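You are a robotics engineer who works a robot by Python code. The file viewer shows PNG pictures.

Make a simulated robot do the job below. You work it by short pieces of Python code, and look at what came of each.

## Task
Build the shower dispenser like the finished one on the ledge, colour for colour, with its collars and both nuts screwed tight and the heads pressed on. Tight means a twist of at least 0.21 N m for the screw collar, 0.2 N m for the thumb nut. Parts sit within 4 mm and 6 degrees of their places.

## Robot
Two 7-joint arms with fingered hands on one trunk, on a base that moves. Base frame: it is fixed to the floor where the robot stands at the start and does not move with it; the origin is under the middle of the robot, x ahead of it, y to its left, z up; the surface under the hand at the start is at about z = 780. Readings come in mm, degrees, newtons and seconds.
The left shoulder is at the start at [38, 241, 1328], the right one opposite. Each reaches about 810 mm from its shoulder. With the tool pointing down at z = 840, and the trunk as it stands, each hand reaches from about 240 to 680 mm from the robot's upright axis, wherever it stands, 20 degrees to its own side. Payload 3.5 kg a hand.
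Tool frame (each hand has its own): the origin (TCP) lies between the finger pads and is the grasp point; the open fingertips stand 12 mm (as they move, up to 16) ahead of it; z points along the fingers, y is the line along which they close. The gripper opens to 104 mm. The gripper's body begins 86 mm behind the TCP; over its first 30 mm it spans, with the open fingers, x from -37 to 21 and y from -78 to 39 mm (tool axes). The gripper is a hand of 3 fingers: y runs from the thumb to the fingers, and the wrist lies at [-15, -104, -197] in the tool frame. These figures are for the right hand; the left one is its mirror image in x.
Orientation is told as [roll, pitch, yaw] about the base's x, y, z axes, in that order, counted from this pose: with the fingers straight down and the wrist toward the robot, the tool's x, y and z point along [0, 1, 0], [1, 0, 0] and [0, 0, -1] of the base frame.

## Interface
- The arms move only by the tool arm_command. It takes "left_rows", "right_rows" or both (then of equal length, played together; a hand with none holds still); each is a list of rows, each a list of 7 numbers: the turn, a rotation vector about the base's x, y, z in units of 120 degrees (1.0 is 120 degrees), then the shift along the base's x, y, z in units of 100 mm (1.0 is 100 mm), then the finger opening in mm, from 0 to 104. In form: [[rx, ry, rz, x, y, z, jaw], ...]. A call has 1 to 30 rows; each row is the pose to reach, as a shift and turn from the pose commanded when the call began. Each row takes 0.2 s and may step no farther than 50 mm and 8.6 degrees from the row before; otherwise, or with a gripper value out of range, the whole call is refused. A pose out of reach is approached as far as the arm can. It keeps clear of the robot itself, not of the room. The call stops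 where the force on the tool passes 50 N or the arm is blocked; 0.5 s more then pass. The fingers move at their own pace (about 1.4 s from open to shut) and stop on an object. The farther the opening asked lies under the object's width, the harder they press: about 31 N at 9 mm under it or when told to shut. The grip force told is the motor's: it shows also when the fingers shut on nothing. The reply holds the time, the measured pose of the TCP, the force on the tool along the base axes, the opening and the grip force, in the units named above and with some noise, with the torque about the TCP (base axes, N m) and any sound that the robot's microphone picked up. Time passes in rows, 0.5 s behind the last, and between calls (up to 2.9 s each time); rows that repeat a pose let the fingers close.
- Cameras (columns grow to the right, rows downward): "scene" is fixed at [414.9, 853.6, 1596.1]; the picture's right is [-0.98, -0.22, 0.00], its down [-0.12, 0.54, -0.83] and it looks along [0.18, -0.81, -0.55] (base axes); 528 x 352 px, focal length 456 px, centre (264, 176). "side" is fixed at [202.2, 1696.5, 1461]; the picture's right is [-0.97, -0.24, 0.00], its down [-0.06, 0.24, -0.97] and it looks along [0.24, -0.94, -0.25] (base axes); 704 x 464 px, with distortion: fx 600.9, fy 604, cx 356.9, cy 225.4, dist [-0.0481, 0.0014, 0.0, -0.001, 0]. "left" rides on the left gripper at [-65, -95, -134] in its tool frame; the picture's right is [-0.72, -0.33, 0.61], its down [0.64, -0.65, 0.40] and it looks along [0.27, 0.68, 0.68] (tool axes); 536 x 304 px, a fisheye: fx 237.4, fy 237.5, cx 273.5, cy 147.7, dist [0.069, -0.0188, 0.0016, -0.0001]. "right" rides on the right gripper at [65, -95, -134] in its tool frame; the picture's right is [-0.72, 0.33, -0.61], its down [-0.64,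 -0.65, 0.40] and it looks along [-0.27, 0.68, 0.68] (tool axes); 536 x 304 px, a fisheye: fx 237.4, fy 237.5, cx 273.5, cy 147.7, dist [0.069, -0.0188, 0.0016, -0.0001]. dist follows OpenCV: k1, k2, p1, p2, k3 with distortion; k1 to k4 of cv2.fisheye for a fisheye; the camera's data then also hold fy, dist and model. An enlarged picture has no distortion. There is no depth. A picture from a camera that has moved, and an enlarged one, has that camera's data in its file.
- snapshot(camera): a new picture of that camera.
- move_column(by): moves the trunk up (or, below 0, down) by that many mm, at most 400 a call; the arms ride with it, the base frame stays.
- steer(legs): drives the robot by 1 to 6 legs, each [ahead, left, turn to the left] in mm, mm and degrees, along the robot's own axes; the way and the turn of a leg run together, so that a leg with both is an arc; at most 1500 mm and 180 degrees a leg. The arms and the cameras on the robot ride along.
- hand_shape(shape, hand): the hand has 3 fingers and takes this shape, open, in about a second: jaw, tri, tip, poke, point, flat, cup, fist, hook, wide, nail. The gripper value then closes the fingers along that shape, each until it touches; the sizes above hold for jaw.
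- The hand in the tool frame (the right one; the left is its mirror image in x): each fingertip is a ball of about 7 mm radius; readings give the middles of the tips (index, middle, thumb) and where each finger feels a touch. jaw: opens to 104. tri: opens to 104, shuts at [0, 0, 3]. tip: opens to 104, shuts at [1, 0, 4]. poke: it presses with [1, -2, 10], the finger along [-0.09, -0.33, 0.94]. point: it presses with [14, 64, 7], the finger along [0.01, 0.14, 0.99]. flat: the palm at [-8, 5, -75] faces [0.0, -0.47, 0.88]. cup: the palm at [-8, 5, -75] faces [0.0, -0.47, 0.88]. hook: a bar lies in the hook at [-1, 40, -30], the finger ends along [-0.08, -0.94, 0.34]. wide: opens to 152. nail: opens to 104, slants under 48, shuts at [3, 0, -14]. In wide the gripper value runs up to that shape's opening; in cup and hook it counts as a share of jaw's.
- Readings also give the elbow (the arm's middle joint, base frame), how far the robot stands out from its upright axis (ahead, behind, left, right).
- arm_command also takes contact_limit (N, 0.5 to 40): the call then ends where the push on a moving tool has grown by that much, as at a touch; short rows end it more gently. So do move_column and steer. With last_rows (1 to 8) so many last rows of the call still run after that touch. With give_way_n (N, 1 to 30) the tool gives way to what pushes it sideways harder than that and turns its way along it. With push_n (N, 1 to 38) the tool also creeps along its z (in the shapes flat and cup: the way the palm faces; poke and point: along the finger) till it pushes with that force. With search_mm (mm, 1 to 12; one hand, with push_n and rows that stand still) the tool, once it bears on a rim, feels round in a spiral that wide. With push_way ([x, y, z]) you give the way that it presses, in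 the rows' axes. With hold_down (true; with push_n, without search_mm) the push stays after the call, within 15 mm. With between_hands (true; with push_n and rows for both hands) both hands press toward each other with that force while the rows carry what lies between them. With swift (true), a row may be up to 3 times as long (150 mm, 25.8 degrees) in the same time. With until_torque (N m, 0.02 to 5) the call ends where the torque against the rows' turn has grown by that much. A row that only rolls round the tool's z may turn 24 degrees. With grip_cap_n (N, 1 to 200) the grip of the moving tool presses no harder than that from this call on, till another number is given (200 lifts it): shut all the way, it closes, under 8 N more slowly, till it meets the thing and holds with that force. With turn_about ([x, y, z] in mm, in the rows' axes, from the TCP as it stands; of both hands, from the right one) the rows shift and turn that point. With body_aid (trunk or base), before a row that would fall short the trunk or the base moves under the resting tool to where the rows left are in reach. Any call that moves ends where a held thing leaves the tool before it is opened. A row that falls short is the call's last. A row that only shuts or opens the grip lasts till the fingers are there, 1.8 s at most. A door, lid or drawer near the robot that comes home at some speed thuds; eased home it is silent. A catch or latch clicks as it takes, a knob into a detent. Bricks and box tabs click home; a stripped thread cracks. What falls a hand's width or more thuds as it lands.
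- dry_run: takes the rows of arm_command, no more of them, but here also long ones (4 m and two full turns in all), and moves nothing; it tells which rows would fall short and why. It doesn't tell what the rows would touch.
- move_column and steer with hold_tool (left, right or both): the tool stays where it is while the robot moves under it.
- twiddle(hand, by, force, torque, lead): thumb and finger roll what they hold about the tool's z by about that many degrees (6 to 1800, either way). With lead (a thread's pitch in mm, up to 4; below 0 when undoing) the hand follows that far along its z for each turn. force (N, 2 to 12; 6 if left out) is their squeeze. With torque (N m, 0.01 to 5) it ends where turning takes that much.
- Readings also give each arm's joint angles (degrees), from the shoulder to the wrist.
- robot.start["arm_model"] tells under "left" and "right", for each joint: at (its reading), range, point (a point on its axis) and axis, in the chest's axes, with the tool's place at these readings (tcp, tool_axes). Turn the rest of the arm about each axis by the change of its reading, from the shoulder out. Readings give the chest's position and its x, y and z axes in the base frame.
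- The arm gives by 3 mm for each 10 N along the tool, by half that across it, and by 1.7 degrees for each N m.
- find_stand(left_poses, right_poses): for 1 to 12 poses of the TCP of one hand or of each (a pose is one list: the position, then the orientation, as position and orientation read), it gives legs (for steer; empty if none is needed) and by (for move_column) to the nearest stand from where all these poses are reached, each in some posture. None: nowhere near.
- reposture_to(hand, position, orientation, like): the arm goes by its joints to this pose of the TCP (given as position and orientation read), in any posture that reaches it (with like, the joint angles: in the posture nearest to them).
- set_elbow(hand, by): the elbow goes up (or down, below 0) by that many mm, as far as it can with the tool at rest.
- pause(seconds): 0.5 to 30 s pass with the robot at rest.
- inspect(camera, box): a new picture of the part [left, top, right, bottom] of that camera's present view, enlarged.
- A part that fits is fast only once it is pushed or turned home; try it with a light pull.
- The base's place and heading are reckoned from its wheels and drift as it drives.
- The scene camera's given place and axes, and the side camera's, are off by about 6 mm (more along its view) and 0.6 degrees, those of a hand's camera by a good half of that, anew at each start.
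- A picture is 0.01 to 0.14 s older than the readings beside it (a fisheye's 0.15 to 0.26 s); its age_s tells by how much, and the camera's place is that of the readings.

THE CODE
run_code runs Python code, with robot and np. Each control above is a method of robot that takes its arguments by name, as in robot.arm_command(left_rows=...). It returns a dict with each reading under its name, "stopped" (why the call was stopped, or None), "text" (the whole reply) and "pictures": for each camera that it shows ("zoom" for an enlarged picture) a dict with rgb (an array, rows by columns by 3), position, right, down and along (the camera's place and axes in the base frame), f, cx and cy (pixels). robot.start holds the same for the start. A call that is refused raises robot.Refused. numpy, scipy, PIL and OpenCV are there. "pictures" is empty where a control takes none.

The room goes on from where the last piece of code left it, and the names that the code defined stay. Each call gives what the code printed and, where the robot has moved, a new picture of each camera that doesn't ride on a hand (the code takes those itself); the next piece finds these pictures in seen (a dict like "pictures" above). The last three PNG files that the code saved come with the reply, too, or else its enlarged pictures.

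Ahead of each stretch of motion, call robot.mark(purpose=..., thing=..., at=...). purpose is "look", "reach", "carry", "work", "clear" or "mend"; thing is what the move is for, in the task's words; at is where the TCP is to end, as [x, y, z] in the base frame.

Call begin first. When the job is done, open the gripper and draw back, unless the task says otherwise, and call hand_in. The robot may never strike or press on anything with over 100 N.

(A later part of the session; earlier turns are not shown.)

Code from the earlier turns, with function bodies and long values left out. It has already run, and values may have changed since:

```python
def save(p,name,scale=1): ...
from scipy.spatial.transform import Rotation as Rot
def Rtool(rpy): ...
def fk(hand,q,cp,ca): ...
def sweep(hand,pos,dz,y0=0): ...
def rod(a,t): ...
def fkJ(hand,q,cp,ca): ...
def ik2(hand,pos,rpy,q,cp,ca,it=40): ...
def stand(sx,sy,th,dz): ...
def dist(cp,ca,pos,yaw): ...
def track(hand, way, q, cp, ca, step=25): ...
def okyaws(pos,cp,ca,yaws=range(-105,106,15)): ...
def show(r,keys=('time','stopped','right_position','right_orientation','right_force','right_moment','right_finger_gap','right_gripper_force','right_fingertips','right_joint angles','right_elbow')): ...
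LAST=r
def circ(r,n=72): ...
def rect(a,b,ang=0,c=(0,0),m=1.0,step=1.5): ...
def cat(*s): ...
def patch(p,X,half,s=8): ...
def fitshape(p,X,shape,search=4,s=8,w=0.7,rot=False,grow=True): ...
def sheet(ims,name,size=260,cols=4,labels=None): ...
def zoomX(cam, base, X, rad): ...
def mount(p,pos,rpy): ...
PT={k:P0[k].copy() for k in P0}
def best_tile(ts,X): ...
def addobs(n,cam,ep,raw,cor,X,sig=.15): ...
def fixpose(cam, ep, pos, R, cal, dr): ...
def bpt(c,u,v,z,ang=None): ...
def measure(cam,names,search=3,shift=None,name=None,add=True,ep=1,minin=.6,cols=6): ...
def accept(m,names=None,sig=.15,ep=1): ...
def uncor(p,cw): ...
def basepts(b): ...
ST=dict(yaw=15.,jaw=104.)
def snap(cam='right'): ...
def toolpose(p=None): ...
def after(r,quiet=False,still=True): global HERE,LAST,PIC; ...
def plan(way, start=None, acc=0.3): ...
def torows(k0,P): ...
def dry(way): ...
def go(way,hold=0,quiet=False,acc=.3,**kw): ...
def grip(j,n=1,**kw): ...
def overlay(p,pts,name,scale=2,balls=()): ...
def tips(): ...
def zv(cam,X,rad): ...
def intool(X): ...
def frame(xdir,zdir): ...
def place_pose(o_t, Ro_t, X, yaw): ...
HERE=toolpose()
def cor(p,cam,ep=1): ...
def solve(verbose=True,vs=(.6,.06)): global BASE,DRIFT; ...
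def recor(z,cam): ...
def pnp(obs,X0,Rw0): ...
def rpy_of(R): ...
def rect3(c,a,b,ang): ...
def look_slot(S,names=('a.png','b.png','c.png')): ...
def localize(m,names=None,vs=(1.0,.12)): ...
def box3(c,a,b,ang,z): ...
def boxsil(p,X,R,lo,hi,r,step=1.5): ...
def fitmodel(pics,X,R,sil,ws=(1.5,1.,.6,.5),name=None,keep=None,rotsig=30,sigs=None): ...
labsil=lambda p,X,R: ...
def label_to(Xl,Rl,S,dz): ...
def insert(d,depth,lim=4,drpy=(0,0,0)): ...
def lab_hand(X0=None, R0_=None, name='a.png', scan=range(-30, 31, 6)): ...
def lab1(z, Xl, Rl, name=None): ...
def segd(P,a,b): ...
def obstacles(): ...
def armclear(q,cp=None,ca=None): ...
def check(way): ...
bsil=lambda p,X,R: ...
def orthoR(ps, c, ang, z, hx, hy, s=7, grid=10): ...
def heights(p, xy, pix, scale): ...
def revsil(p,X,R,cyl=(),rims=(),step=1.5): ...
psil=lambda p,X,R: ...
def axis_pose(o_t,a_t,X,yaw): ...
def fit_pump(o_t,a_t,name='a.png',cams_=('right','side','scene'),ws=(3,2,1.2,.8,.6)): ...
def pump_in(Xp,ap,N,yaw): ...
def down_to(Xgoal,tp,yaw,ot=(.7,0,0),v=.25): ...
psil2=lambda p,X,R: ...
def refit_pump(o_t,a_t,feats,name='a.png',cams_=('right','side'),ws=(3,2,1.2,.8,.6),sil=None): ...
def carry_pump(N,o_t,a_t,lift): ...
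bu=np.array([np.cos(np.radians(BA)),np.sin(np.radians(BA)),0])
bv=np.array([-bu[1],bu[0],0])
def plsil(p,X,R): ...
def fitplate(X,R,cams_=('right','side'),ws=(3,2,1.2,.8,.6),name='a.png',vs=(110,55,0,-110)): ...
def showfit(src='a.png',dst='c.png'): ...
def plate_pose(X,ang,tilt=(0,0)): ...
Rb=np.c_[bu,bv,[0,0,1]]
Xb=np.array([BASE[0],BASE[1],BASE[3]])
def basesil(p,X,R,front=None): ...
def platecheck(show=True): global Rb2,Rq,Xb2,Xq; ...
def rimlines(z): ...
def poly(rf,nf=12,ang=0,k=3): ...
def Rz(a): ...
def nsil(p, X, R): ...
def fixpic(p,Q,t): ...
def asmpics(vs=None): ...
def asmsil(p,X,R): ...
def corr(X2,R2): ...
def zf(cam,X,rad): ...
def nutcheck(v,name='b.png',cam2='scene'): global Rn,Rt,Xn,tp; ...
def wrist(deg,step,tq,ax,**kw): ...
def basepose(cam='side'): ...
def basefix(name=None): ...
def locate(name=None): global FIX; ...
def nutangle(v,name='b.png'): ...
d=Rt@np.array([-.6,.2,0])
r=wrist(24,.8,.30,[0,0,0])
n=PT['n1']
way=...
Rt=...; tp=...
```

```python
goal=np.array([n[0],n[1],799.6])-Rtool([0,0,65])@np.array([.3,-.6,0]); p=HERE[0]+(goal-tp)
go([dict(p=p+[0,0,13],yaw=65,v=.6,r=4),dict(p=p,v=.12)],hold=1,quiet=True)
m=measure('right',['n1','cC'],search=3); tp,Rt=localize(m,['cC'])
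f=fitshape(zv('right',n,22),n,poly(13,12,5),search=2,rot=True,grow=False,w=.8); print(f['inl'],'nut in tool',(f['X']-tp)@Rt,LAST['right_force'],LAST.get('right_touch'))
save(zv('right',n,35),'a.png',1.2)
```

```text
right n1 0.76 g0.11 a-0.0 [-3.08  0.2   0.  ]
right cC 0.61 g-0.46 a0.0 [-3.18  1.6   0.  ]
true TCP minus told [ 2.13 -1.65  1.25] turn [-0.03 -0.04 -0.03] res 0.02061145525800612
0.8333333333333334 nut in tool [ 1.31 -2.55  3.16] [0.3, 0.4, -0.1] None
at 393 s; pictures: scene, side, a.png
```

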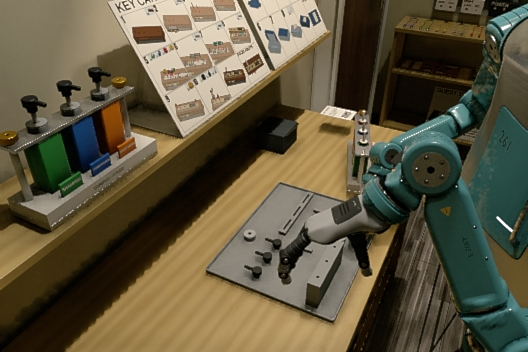

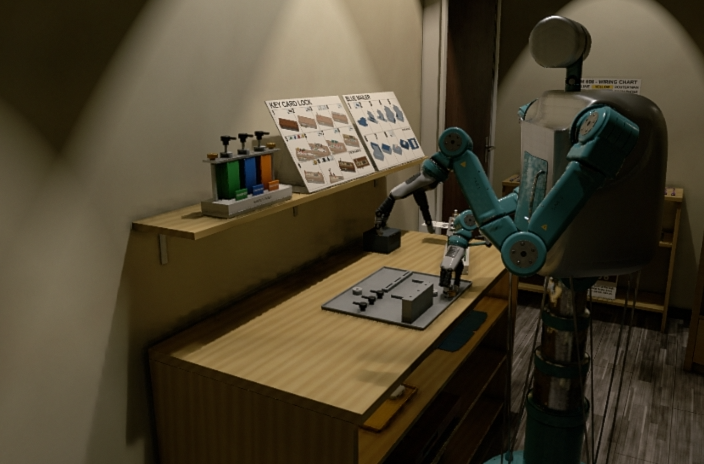

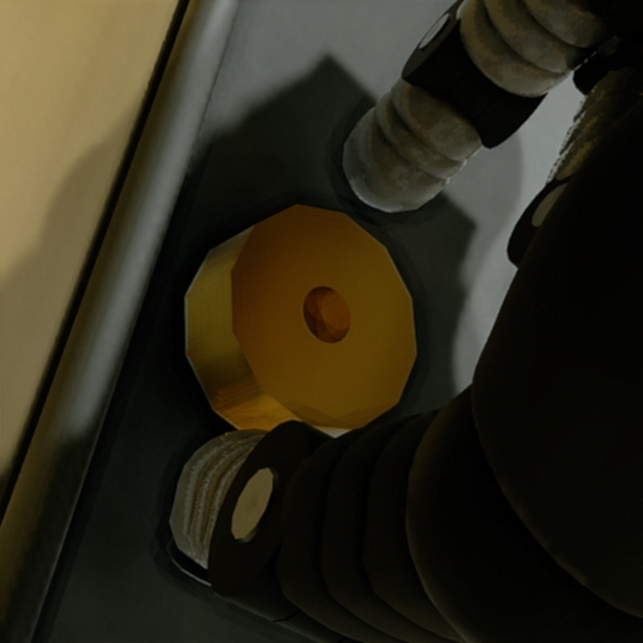

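```python
FIX={}
pn=zv('right',n-[0,0,5],22); Xn,Rn=fitmodel([pn],n+[-3,0.2,0],Rz(5),nsil,ws=(1.5,1.,.6,.5,.5),rotsig=.05,name='a.png'); o=intool(Xn); print('nut in tool',o,Rot.from_matrix(Rn).as_euler('xyz',degrees=True))
d=HERE[2]@(o-np.array([.3,-.7,1.7])); print(d); assert np.linalg.norm(d)<4
r=robot.arm_command(right_rows=[[0,0,0,*(d/100),30]]+[[0,0,0,*(d/100),0]]*4,grip_cap_n=6); ST['jaw']=0.; after(r)
X1=HERE[0]+HERE[2]@np.array([.3,-.7,1.7]); pn=zv('right',X1-[0,0,5],22); Xn,Rn=fitmodel([pn],X1,Rz(5),nsil,ws=(1.5,1.,.6,.5,.5),name='b.png'); o_n=intool(Xn); Ro_n=HERE[2].T@Rn; print('nut in tool',o_n,Rot.from_matrix(Rn).as_euler('xyz',degrees=True))
```

```text
inliers [(38, 46)]
nut in tool [ 0.33 -3.7   0.11] [0. 0. 5.]
[-1.3  -2.7   1.58]
t 394.3 stopped: None | pos [349.36 -70.67 801.08] rpy [-0.06 -0.04 64.8 ] read [350.4, -71.1, 802.4] F [-0.1, -0.8, 0.0] M [0.01, 0.01, -0.01] gap 23.4 grip 6.3
    right_mean force: [0.25, -0.03, -0.17] | right_fingertips: [[0.7, 17.9, 4.1], [-9.2, -3.0, -53.9], [0.8, -19.1, 3.3]] | right_touch: [[1.3, 13.0, 3.8], -, [-0.4, -13.4, 3.1]] | right_joint angles: [-23.2, 37.1, -8.6, 107.1, 56.6, -44.4, -46.9] | right joints allow a turn about the tool's z of: [50.0, -240.0]
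inliers [(67, 72)]
nut in tool [ 0.89 -0.74  2.69] [-0.4   0.42  4.96]
at 394 s; pictures: scene, side, a.png, b.png
```

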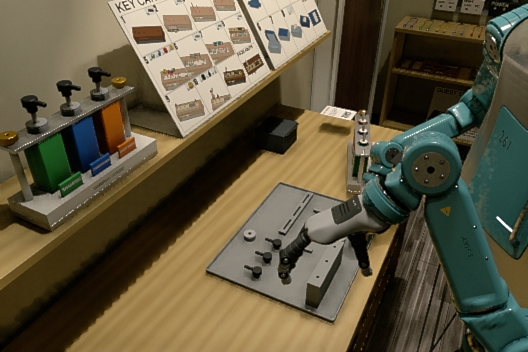

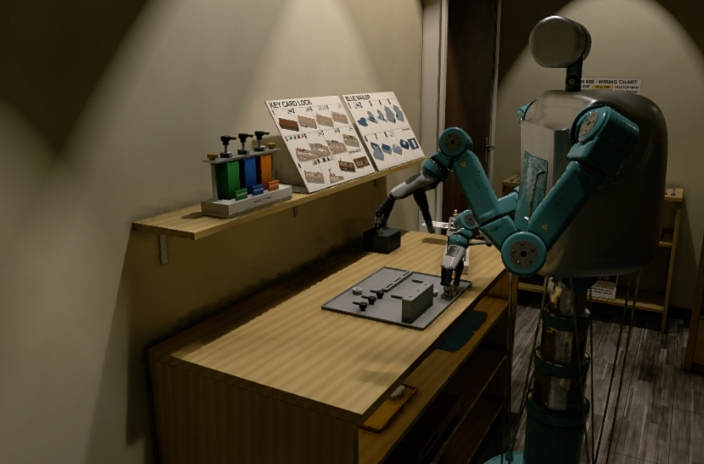

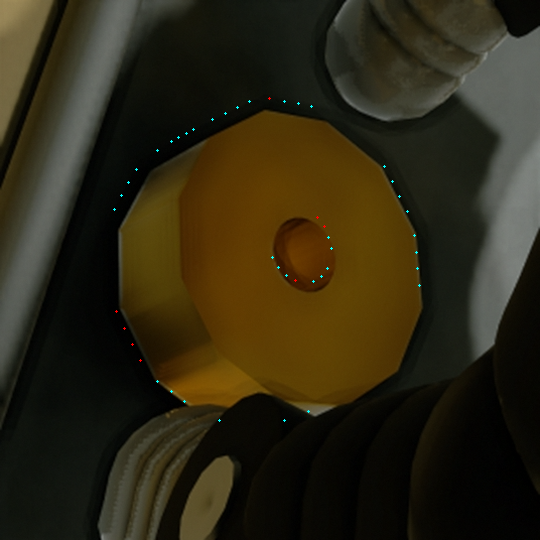

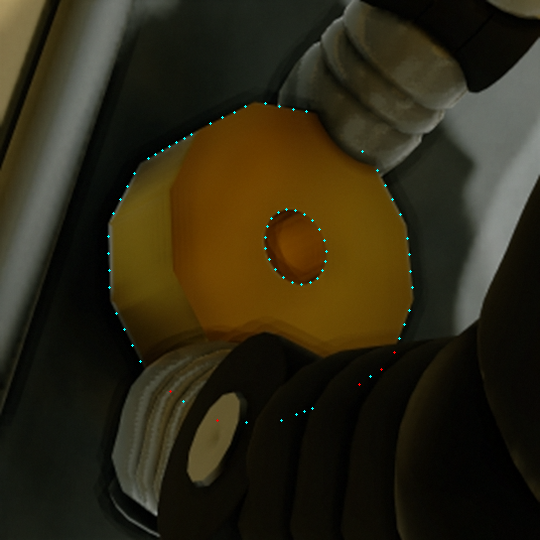

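```python
T=PT['T1']; robot.mark(purpose='carry',thing='thumb nut',at=[371.,-304.,939.])
p=np.array([T[0],T[1],949.5])-Rtool([0,0,20])@o_n
way=[dict(d=[0,0,40],v=.4,r=15),dict(p=[362,-190,955],yaw=35,r=50),dict(p=[p[0]-1,p[1]+8,972],yaw=20,v=.7,r=15),dict(p=p,v=.3)]
if check(way): go(way,hold=2,acc=.25)
def asmpics():
    v0=(HERE[0]-Xb)@bv
    qs=[[0,v0,100],[0,v0+60,100],[0,v0+125,100],[-25,v0+20,25],[-25,v0+110,20]]
    if v0>30: qs=[[0,v0,100],[0,v0-60,100],[0,v0+55,100],[-25,v0-15,30],[-30,v0-70,10],[0,119,50]]
    ps=[zv('right',Xb+Rb@np.array(q,float),46) for q in qs if q[1]<150]
    return [p for p in ps if p is not None]
nutcheck(119,cam2='side'); save(PIC,'a.png',2)
```

```text
12 rows; arm clearance 107, lowest elbow 1103; every row is in reach
t 397.2 stopped: None | pos [ 372.86 -305.34  951.22] rpy [-0.14  0.23 20.04] read [373.5, -305.7, 952.3] F [0.0, -0.3, -0.2] M [0.02, -0.02, -0.01] gap 23.6 grip 5.7
    right_mean force: [-0.13, -0.33, -0.28] | right_fingertips: [[0.7, 17.9, 4.1], [-7.9, -1.9, -59.9], [0.8, -19.1, 3.3]] | right_touch: [[1.8, 12.8, 4.1], -, [0.4, -12.6, 3.0]] | right_joint angles: [-49.0, 33.4, 46.9, 119.1, 68.4, -55.8, -25.0] | right joints allow a turn about the tool's z of: [300.0, -190.0]
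inliers [(118, 165), (92, 125), (119, 143), (84, 84), (104, 143)]
inliers [(124, 136), (101, 119), (128, 134), (87, 87), (113, 122)]
true TCP minus told [-0.52  0.87  1.12] turn [-0.2   0.12 -0.  ]
inliers [(60, 71), (67, 73)]
[ -0.41  -0.69 -39.57] in tool [ 0.41 -0.23  3.75] [ 0.01 -0.01 -1.  ]
nut bottom rel post top [ 1.02 -0.52 21.8 ] top [ 0.95 -0.32 37.29]
at 397 s; pictures: scene, side, b.png, a.png
```

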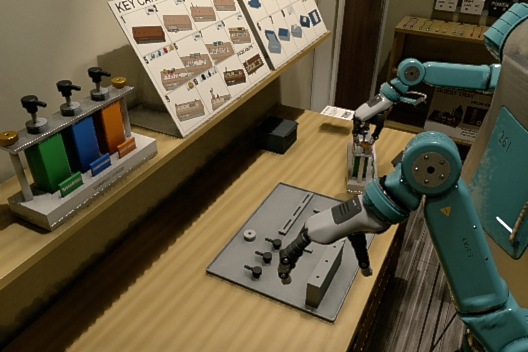

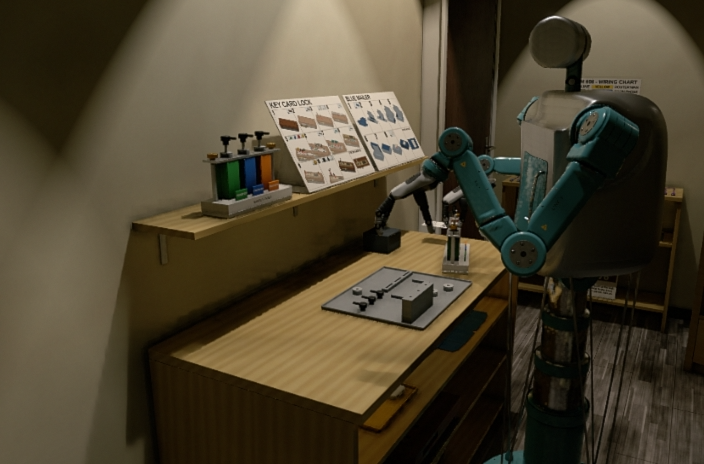

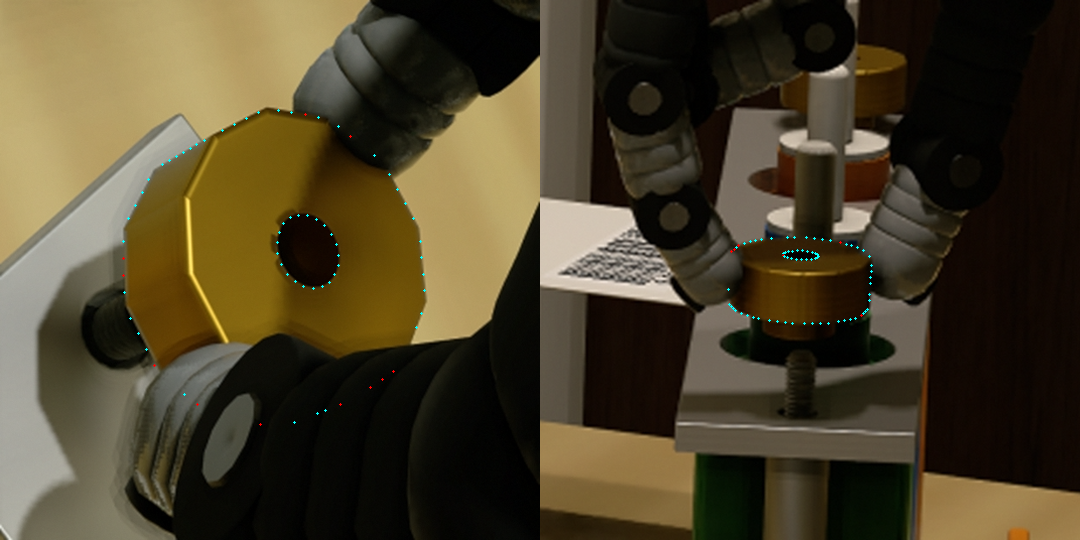

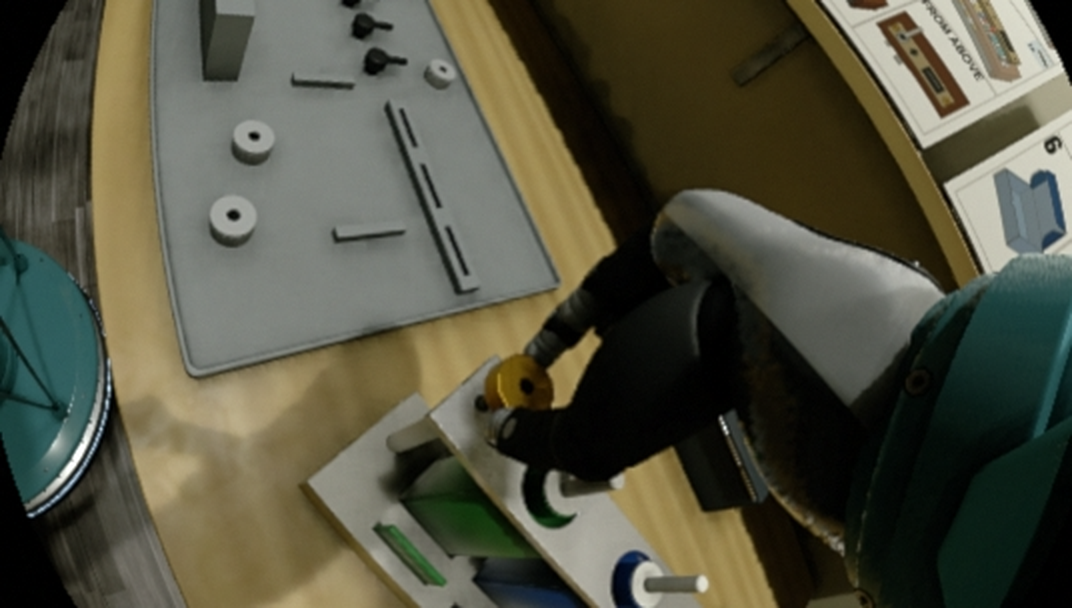

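```python
o_n=(Xn-tp)@Rt; Ro_n=Rt.T@Rn
p=HERE[0]-.8*bu+.45*bv
go([dict(p=p+[0,0,-1.5],v=.03),dict(p=p+[0,0,-17],v=.055)],contact_limit=2.5)
nutcheck(119,cam2='side')
```

```text
t 399.4 stopped: stopped in row 8 (right hand): the force on the tool changed by as much as was asked; the commanded pose now lies on the row's line, as far along as the tool got | pos [ 372.06 -305.39  939.5 ] rpy [-0.11  0.1  20.13] read [371.9, -304.2, 939.1] F [-0.1, 0.8, 0.3] M [0.04, 0.0, -0.01] gap 26.6 grip 6.5
    right_fingertips: [[0.6, 17.9, 2.7], [-7.9, -1.9, -59.9], [0.9, -19.9, 2.6]] | right_touch: [[0.9, 13.5, 3.0], -, [1.4, -13.8, 3.0]] | right_joint angles: [-48.2, 33.0, 44.9, 117.5, 67.6, -54.3, -26.3] | right joints allow a turn about the tool's z of: [300.0, -190.0] | stopped in row 8 (right hand): the force on the tool changed by as much as was asked; the commanded pose now lies on the row's line, as far along as the tool got
inliers [(78, 162), (94, 138), (107, 145), (77, 77), (73, 140)]
inliers [(100, 118), (99, 113), (117, 123), (80, 80), (82, 93)]
true TCP minus told [ 0.42  0.38 -0.9 ] turn [-0.01  0.23  0.01]
inliers [(59, 68), (75, 75)]
[  0.18   0.31 -41.37] in tool [ 1.5  -0.86  2.31] [-0.01 -0.01 -1.  ]
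nut bottom rel post top [0.12 0.12 9.5 ] top [ 0.15  0.03 25.  ]
at 399 s; pictures: scene, side, b.png
```

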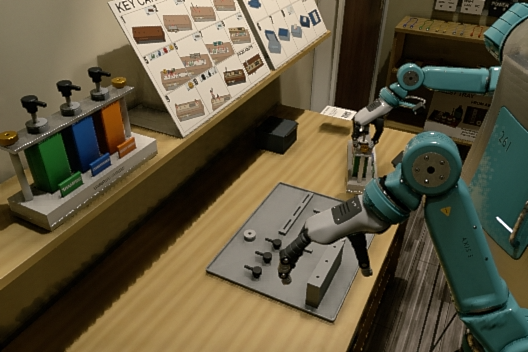

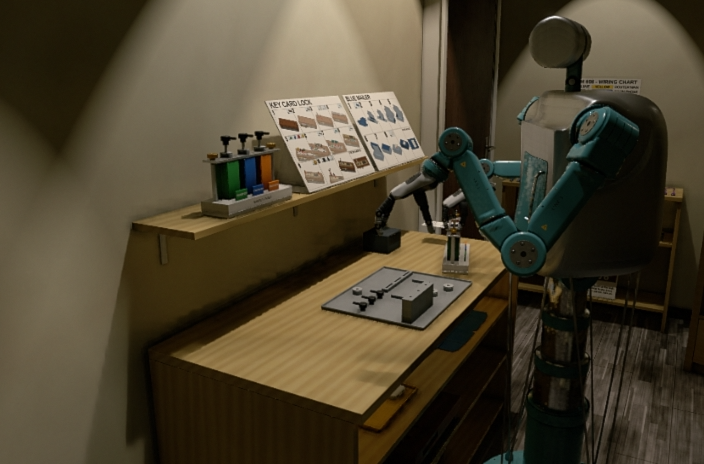

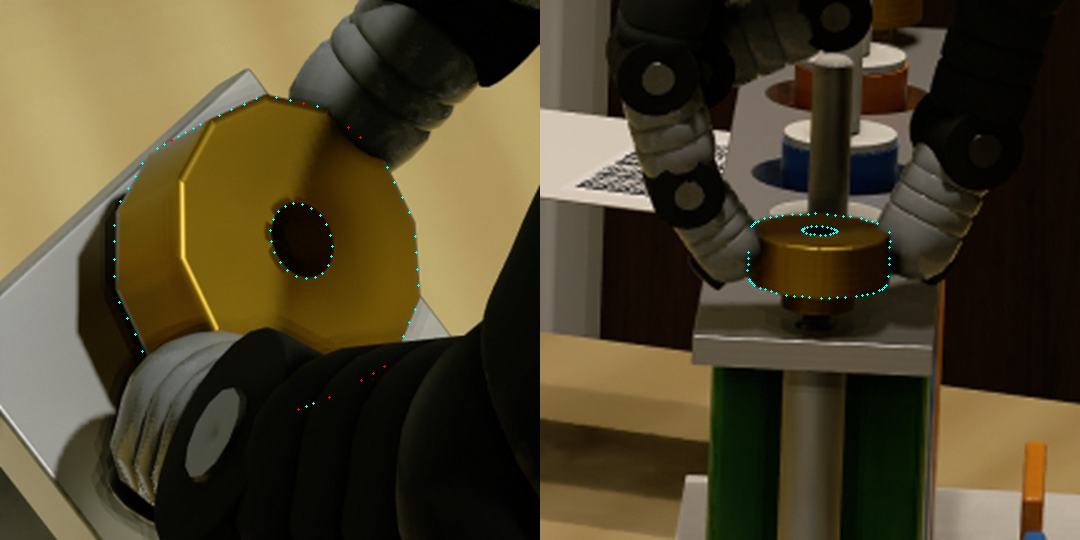

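```python
robot.mark(purpose='work',thing='thumb nut',at=[371.,-304.,935.])
r=robot.twiddle(hand='right',by=1060,force=6,torque=0.08,lead=1.25); after(r); ST['jaw']=r['right_finger_gap']
nutcheck(119,cam2='side'); save(zv('side',PT['T1']+[0,0,12],22),'a.png',1.3)
```

```text
t 451.0 stopped: None | pos [ 373.92 -304.39  934.81] rpy [-0.11  0.21 20.16] read [372.6, -303.7, 934.8] F [0.2, 0.2, -0.3] M [0.0, 0.0, -0.01] gap 33.1 grip 0.0
    right_fingertips: [[6.1, 20.7, 4.1], [-8.8, -2.7, -51.9], [-3.4, -23.5, 2.9]] | right_joint angles: [-47.9, 32.9, 44.2, 116.9, 67.4, -53.8, -26.7] | fingers rolled: 1060.0 | strokes: 26
inliers [(89, 163), (96, 134), (105, 141), (79, 79), (79, 139)]
inliers [(103, 119), (100, 121), (119, 121), (82, 82), (94, 110)]
true TCP minus told [-1.53 -0.39  0.81] turn [-0.    0.08  0.  ]
inliers [(71, 76), (74, 77)]
[ -0.3   -0.07 -32.21] in tool [ 1.37 -0.88  3.24] [ 0. -0. -1.]
nut bottom rel post top [0.06 0.04 5.58] top [ 0.09  0.11 21.08]
at 451 s; pictures: scene, side, b.png, a.png
```

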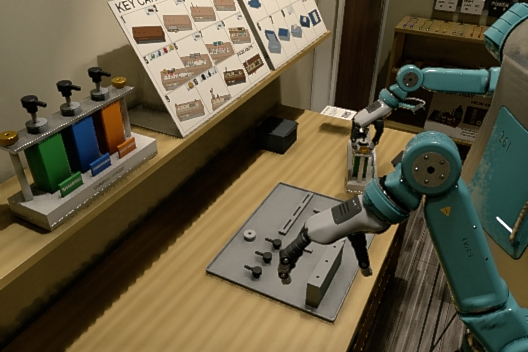

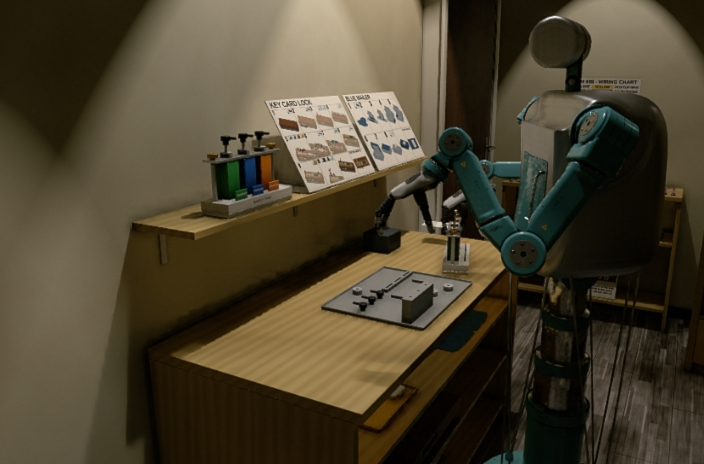

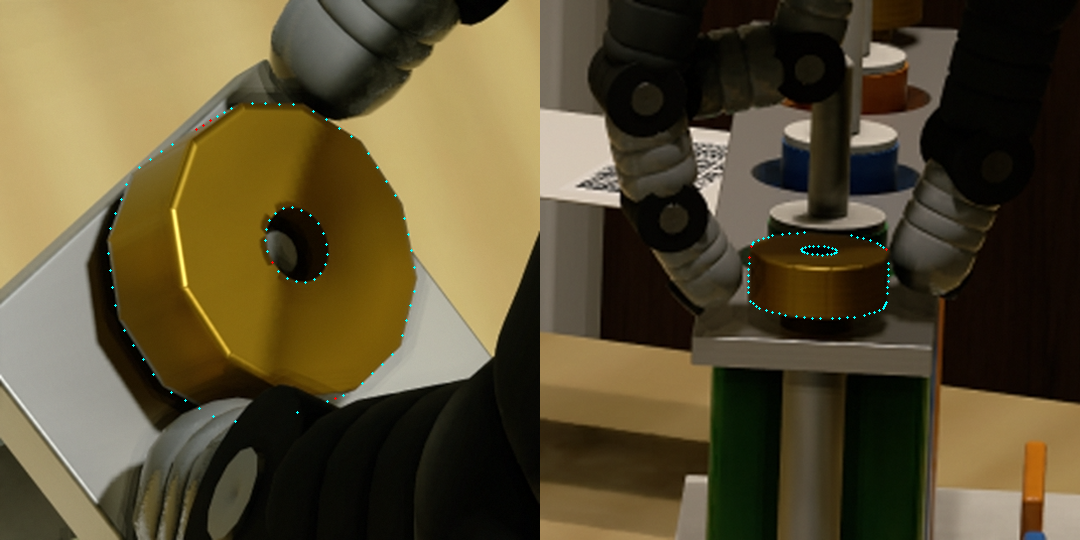

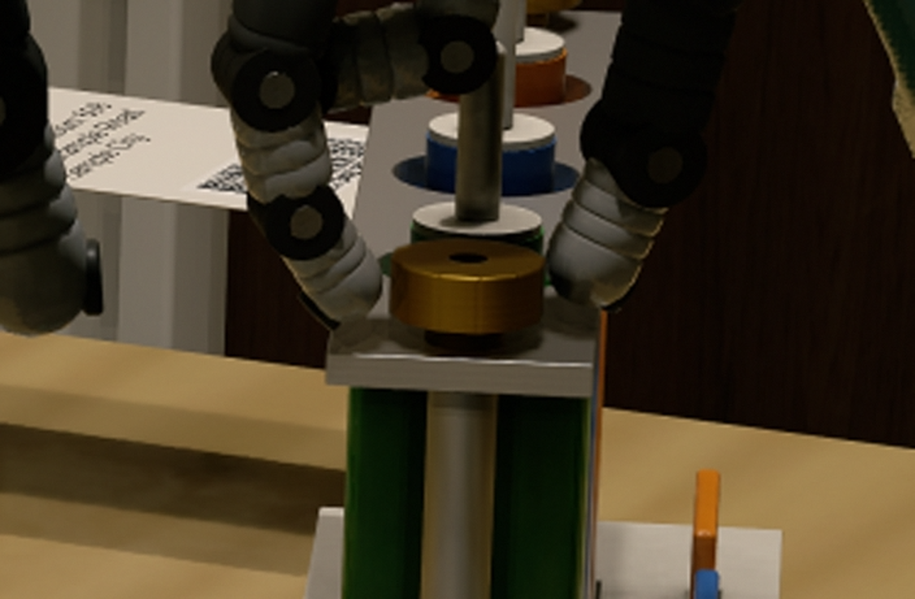

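```python
d=Rt@np.array([.9,-.2,1.0])
r=robot.arm_command(right_rows=[[0,0,0,*(d/100),30]]+[[0,0,0,*(d/100),0]]*4,grip_cap_n=200); ST['jaw']=0.; after(r)
r=wrist(42,1.4,.27,[0,0,0])
tp,Rt=locate(); nutangle(119)
```

```text
t 453.1 stopped: None | pos [ 371.3  -303.08  933.69] rpy [-0.06  0.07 20.17] read [372.3, -303.7, 932.9] F [0.0, 0.1, 0.1] M [0.05, -0.07, -0.01] gap 19.0 grip 31.2
    right_mean force: [-0.17, -0.16, 0.03] | right_fingertips: [[0.5, 16.3, 4.0], [-8.6, -2.4, -57.5], [-0.3, -17.6, 3.6]] | right_touch: [[-0.6, 14.0, 4.3], -, [-0.1, -13.0, 3.3]] | right_joint angles: [-47.8, 32.7, 43.9, 116.9, 67.2, -53.6, -26.8] | right joints allow a turn about the tool's z of: [300.0, -190.0]
t 459.4 stopped: None | pos [ 371.47 -305.56  932.93] rpy [ -0.07  -0.25 -21.43] read [371.8, -304.0, 933.0] F [-2.3, -0.7, -0.2] M [0.02, 0.0, 0.16] gap 18.5 grip 31.1
    right_fingertips: [[0.5, 16.3, 4.0], [-8.1, -2.3, -58.2], [-0.6, -18.0, 3.3]] | right_touch: [[0.5, 12.5, 3.6], -, [0.5, -14.3, 3.7]] | right_joint angles: [-34.7, 13.6, 41.6, 129.3, 24.1, -67.4, 16.1] | right joints allow a turn about the tool's z of: [260.0, -230.0]
turned 41.59419060105171
inliers [(125, 207), (46, 146), (102, 154), (72, 130), (100, 149)]
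inliers [(140, 156), (69, 97), (116, 129), (96, 121), (110, 116)]
true TCP minus told [-0.2   1.39  1.16] turn [ 0.   -0.    1.33]
nut angle in the base frame 18.1 0.4166666666666667 [ 0.47 -0.25  0.  ] axis in tool [ 0.12 -0.35  1.5 ]
at 459 s; pictures: scene, side, b.png
```

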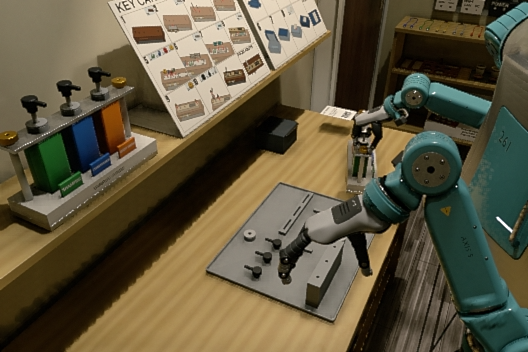

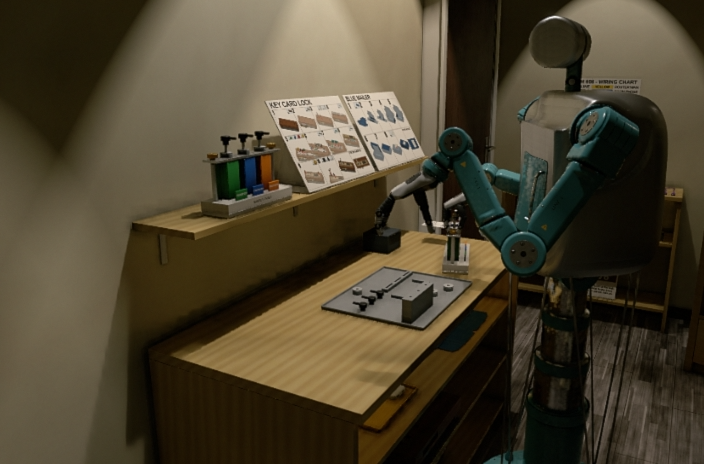

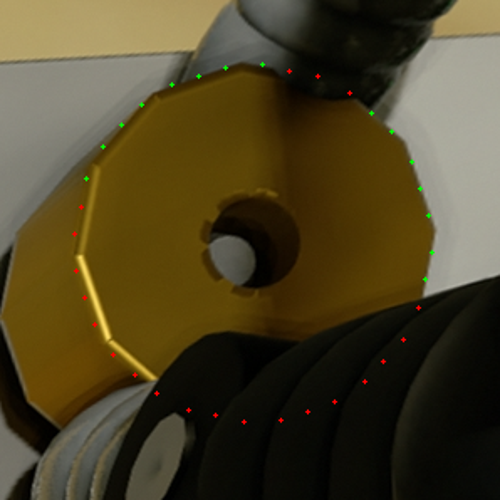

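```python
X,R=basefix('a.png')
for v in (119,-119): print((X+R@[0,v,104]-Xb)@Rb-[0,v,104])
tp,Rt=locate('b.png'); showfit('b.png','c.png')
```

```text
inliers [(176, 200), (132, 145)]
base moved [ 0.14 -1.5  -0.44] [ 0.15 -0.1   0.02]
[-0.11 -1.76 -0.14]
[-0.03 -1.76 -0.74]
inliers [(123, 202), (64, 152), (95, 146), (64, 143), (95, 149)]
inliers [(143, 157), (94, 122), (109, 127), (104, 120), (108, 114)]
true TCP minus told [-0.75  1.79  2.13] turn [-0.   -0.19  1.3 ]
at 459 s; pictures: a.png, c.png
```

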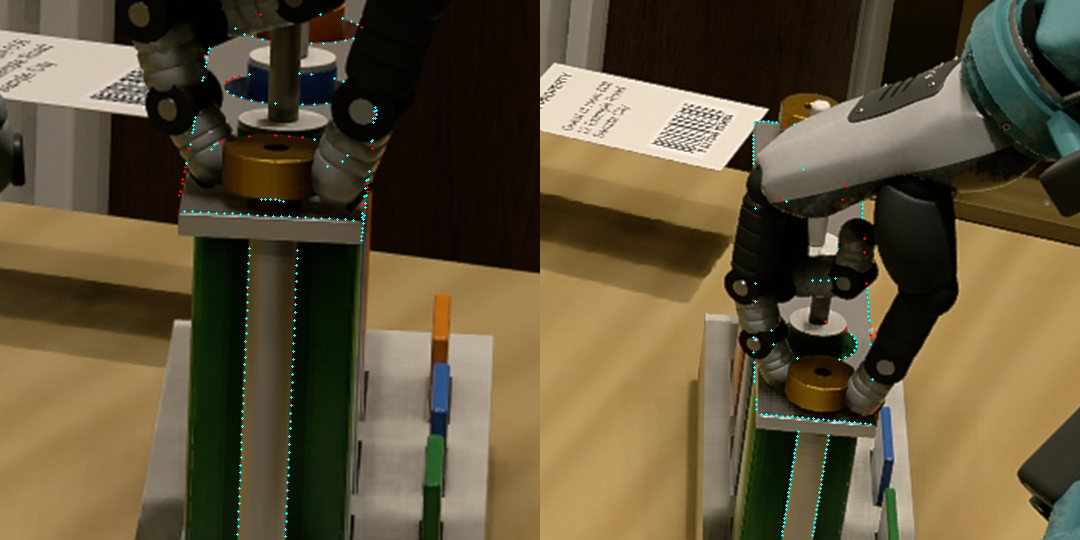

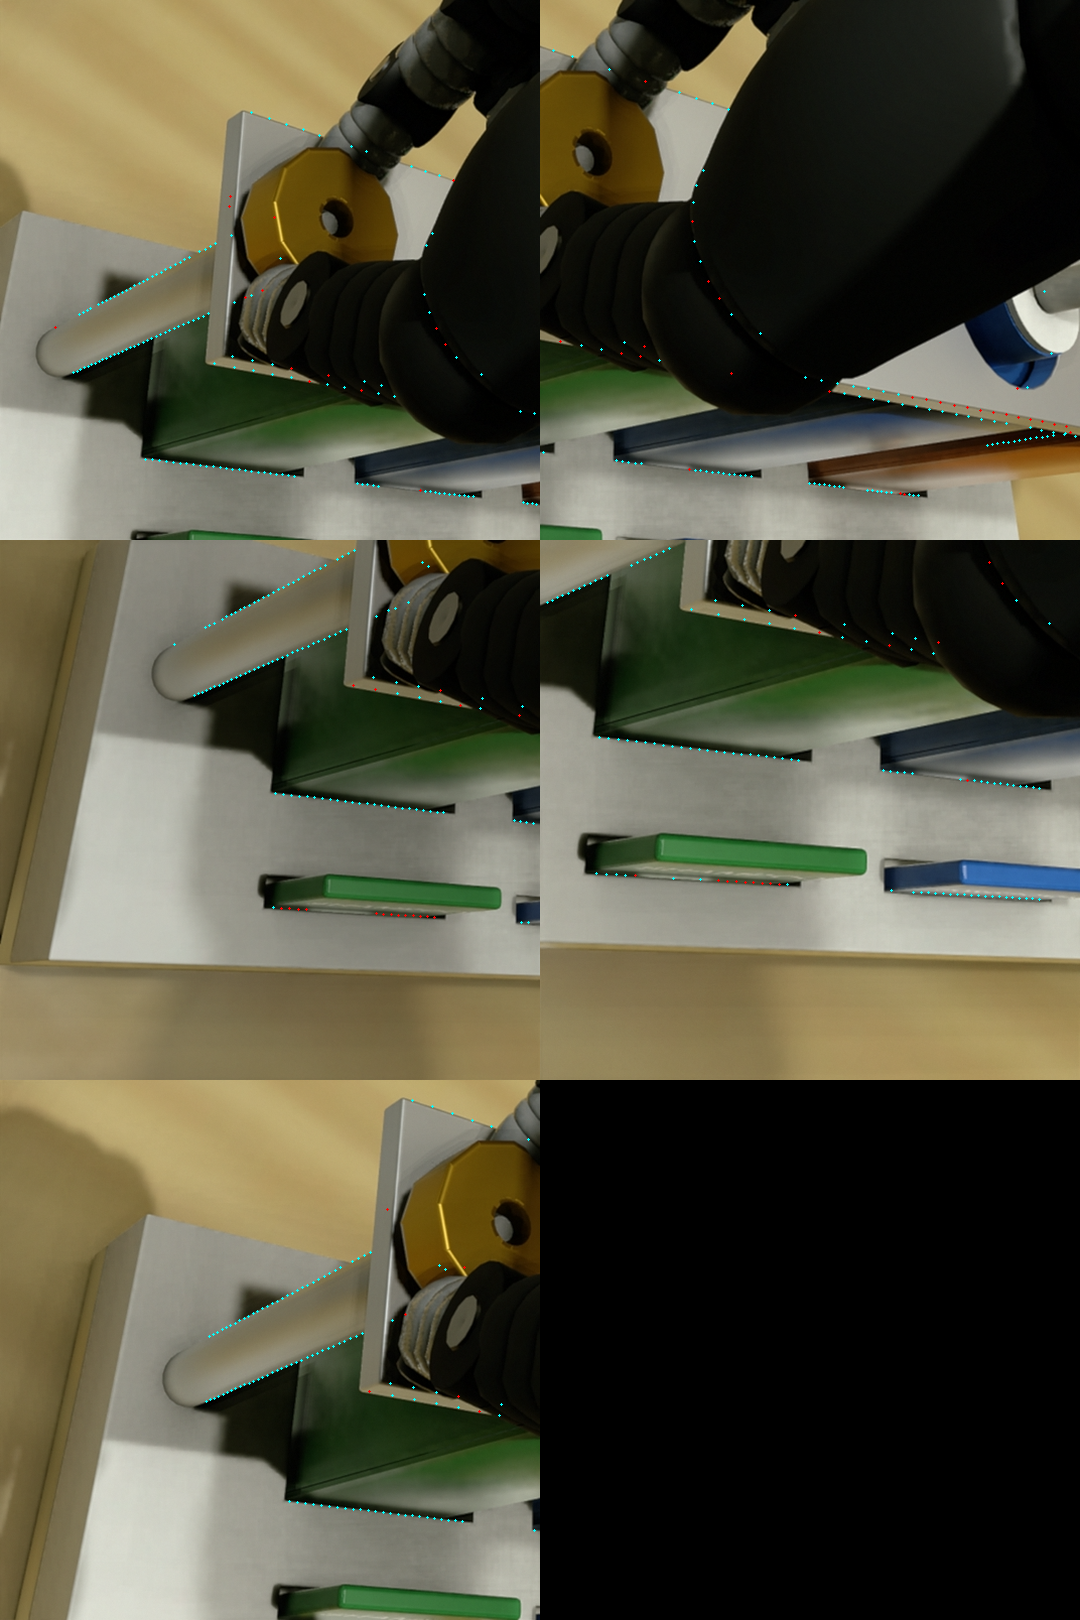

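```python
r=wrist(27,.9,.125,[0,0,0])
tp,Rt=locate(); nutangle(119); save(zv('scene',PT['T1']+[0,-20,25],55),'a.png',1.4)
```

```text
t 466.8 stopped: None | pos [ 370.92 -303.76  932.98] rpy [ -0.12  -0.13 -48.24] read [370.1, -303.7, 932.6] F [-4.1, -1.1, 0.5] M [-0.01, 0.02, 0.22] gap 18.3 grip 30.7
    right_fingertips: [[0.5, 16.3, 4.0], [-8.1, -2.3, -58.2], [-0.6, -18.0, 3.3]] | right_touch: [[0.3, 12.9, 4.2], -, [0.5, -13.7, 2.1]] | right_joint angles: [-29.3, 12.9, 33.1, 131.9, 0.7, -81.6, 45.9] | right joints allow a turn about the tool's z of: [230.0, -260.0]
turned 26.807702219231373
inliers [(95, 159), (10, 53), (74, 109), (31, 65), (84, 124)]
inliers [(105, 121), (19, 28), (83, 92), (40, 53), (93, 101)]
true TCP minus told [ 0.05 -0.06  0.25] turn [-0.   -0.01  0.  ]
nut angle in the base frame 21.3 0.3611111111111111 [0.06 0.84 0.  ] axis in tool [-0.05  0.1   0.64]
at 467 s; pictures: scene, side, b.png, a.png
```

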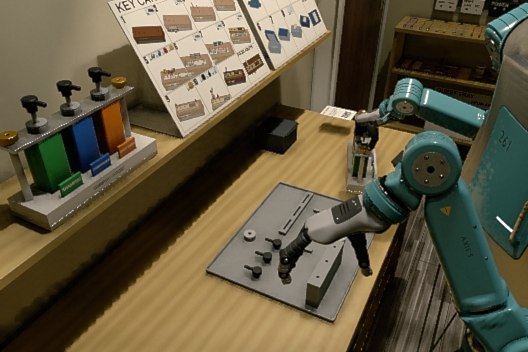

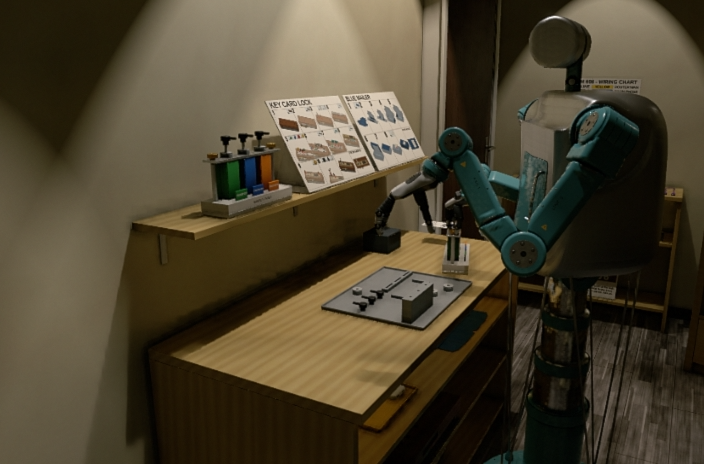

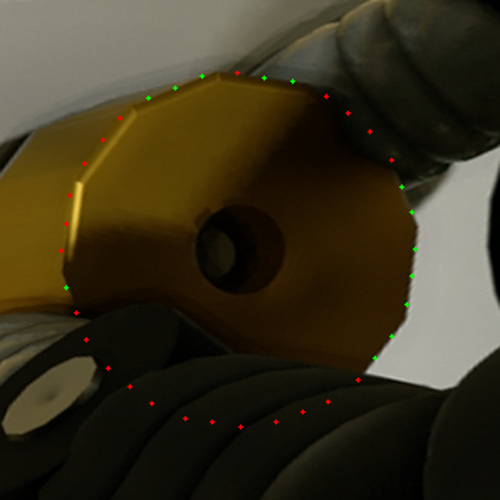

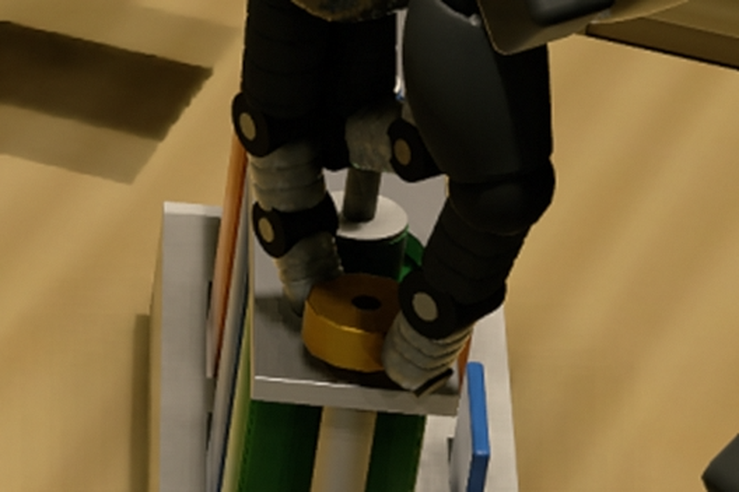

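```python
grip(32,1)
go([dict(p=HERE[0]+[0,0,1.],rpy=[0,0,-13],v=.9)],quiet=True,acc=.5)
tp,Rt=locate(); nutangle(119)
X=Xb+Rb@np.array([0,119,98+21.1]); o=(X-tp)@Rt; d=Rt@(o-np.array([.2,-.6,1.9])); print(o,d)
if np.linalg.norm(d)>3: d*=3/np.linalg.norm(d)
r=robot.arm_command(right_rows=[[0,0,0,*(d/100),29]]+[[0,0,0,*(d/100),0]]*4); ST['jaw']=0.; after(r)
r=wrist(35,1.2,.28,[0,0,0])
tp,Rt=locate(); nutangle(119,'a.png')
```

```text
t 468.3 stopped: None | pos [ 371.28 -304.3   935.51] rpy [ -0.18  -0.3  -48.88] read [371.7, -303.0, 933.6] F [0.1, 0.3, 0.3] M [0.01, -0.03, 0.02] gap 32.3 grip 0.1
    right_mean force: [-1.0, -0.19, -0.73] | right_fingertips: [[0.1, 23.3, 4.5], [-8.6, -2.8, -49.2], [0.3, -25.2, 2.7]] | right_joint angles: [-28.9, 12.8, 33.0, 132.0, 0.4, -82.1, 46.2] | right joints allow a turn about the tool's z of: [230.0, -260.0]
inliers [(96, 174), (64, 155), (103, 138), (65, 110), (96, 147)]
inliers [(112, 122), (96, 112), (115, 120), (79, 101), (100, 109)]
true TCP minus told [ 0.2   0.39 -0.22] turn [-0.16 -0.01 -0.23]
nut angle in the base frame 23.3 0.5555555555555556 [-0.41  1.    0.  ] axis in tool [ 0.05 -0.44  1.42]
[ 0.05 -0.44  1.62] [ 0.12 -0.18  0.28]
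t 471.9 stopped: None | pos [ 372.21 -298.11  935.11] rpy [  0.55   0.23 -12.39] read [372.1, -298.2, 934.4] F [0.7, 10.7, -0.2] M [0.05, 0.05, 0.24] gap 19.9 grip 31.0
    right_mean force: [-0.53, 7.41, 0.1] | right_fingertips: [[3.3, 14.7, 3.4], [-9.5, -3.9, -54.5], [-2.9, -17.9, 2.5]] | right_touch: [[0.8, 11.7, 3.2], -, [-3.0, -12.3, 3.1]] | right_joint angles: [-45.7, 26.1, 38.8, 127.6, 32.8, -57.5, 20.4] | right joints allow a turn about the tool's z of: [260.0, -220.0]
t 474.6 stopped: stopped in row 12 (right hand): the held thing left the tool; the commanded pose is now the measured one | pos [ 374.26 -303.42  935.52] rpy [  0.53   0.06 -24.11] read [374.1, -301.7, 935.9] F [1.8, 0.6, 1.3] M [0.02, 0.0, 0.01] gap 18.2 grip 31.0
    right_fingertips: [[4.3, -4.2, -2.9], [-8.4, -2.7, -58.3], [11.6, 9.8, -7.1]] | right_joint angles: [-39.9, 21.1, 37.6, 129.8, 22.0, -65.5, 29.7] | right joints allow a turn about the tool's z of: [250.0, -230.0] | stopped in row 12 (right hand): the held thing left the tool; the commanded pose is now the measured one
turned 11.718357330296966
inliers [(23, 151), (18, 121), (37, 106), (14, 114), (10, 97)]
inliers [(50, 80), (47, 66), (55, 66), (37, 53), (52, 64)]
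true TCP minus told [  6.42 -11.93 -18.95] turn [ 0.   -0.   -0.01]
nut angle in the base frame 12.2 0.3055555555555556 [-0.13 -0.07  0.  ] axis in tool [  6.61 -13.52 -15.94]
at 476 s; pictures: scene, side, b.png, a.png
```

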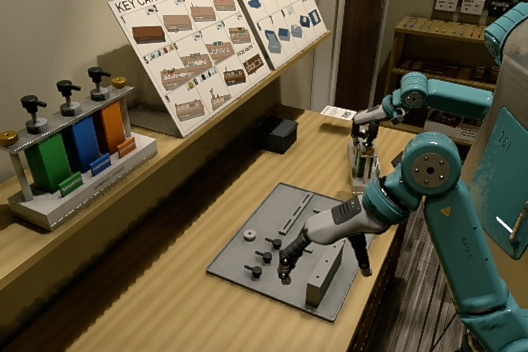

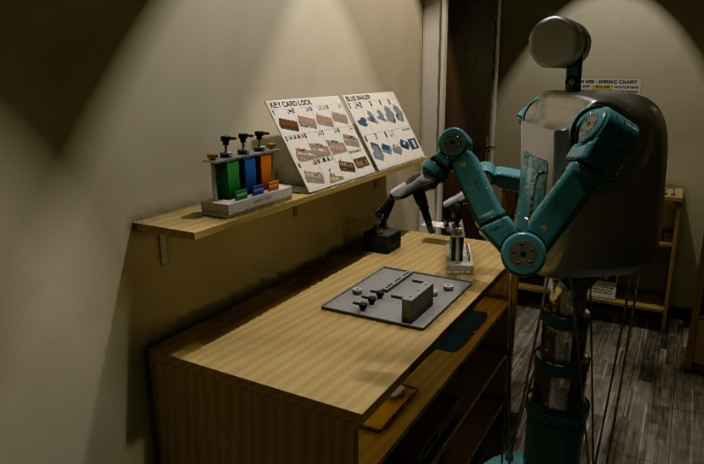

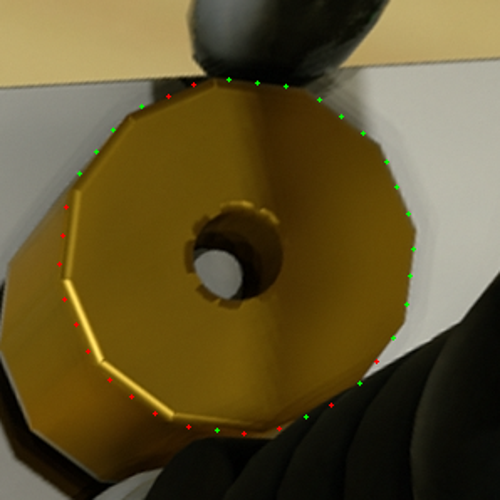

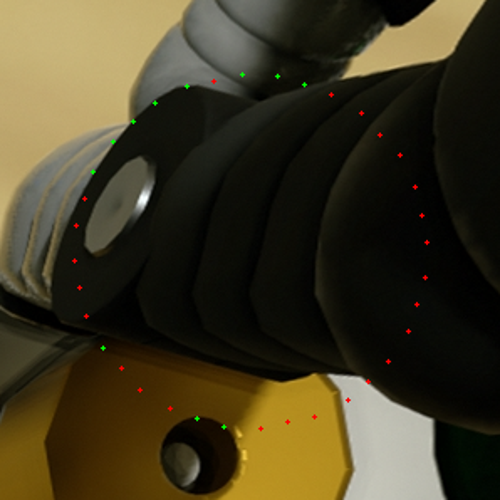

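```python
save(zv('side',Xb+[0,60,70],100),'a.png',1.5); save(zv('scene',Xb+[0,20,90],130),'b.png',1.5); save(PIC,'c.png',2); print(LAST['text'])
```

```text
time: 474.6
left_position: [423.5, 371.7, 1105.7]
left_orientation: [0.1, -0.5, 14.8]
left_force: [0.4, 0.1, 0.1]
left_moment: [0.01, 0.01, 0.02]
left_finger_gap: 103.7
left_gripper_force: 0.1
left_shape: jaw
left_fingertips: [[-5.8, 58.4, 2.9], [10.2, 58.5, 4.0], [0.6, -59.1, 2.1]]
left_joint angles: [33.1, 9.4, -23.5, 125.7, 6.3, -115.1, 27.3]
left_elbow: [158.2, 442.1, 1085.5]
right_position: [374.1, -301.7, 935.9]
right_orientation: [0.4, -0.1, -24.2]
right_force: [1.8, 0.6, 1.3]
right_moment: [0.02, 0.0, 0.01]
right_finger_gap: 18.2
right_gripper_force: 31.0
right_shape: tip
right_fingertips: [[4.3, -4.2, -2.9], [-8.4, -2.7, -58.3], [11.6, 9.8, -7.1]]
right_joint angles: [-39.9, 21.1, 37.6, 129.8, 22.0, -65.5, 29.7]
right_elbow: [-6.9, -270.9, 1113.5]
right joints allow a turn about the tool's z of: [250.0, -230.0]
trunk travel left (down, up): [-426.0, 328.0]
robot x, y, heading: [28.7, 117.5, 14.8]
stands out: [525.0, 240.0, 341.0, 538.0]
chest position: [44.0, 120.6, 1331.8]
chest axes: [[0.965, 0.2576, -0.0493], [-0.2579, 0.9662, 0.0], [0.0477, 0.0127, 0.9988]]
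stopped in row 12 (right hand): the held thing left the tool; the commanded pose is now the measured one
at 476 s; pictures: a.png, b.png, c.png
```

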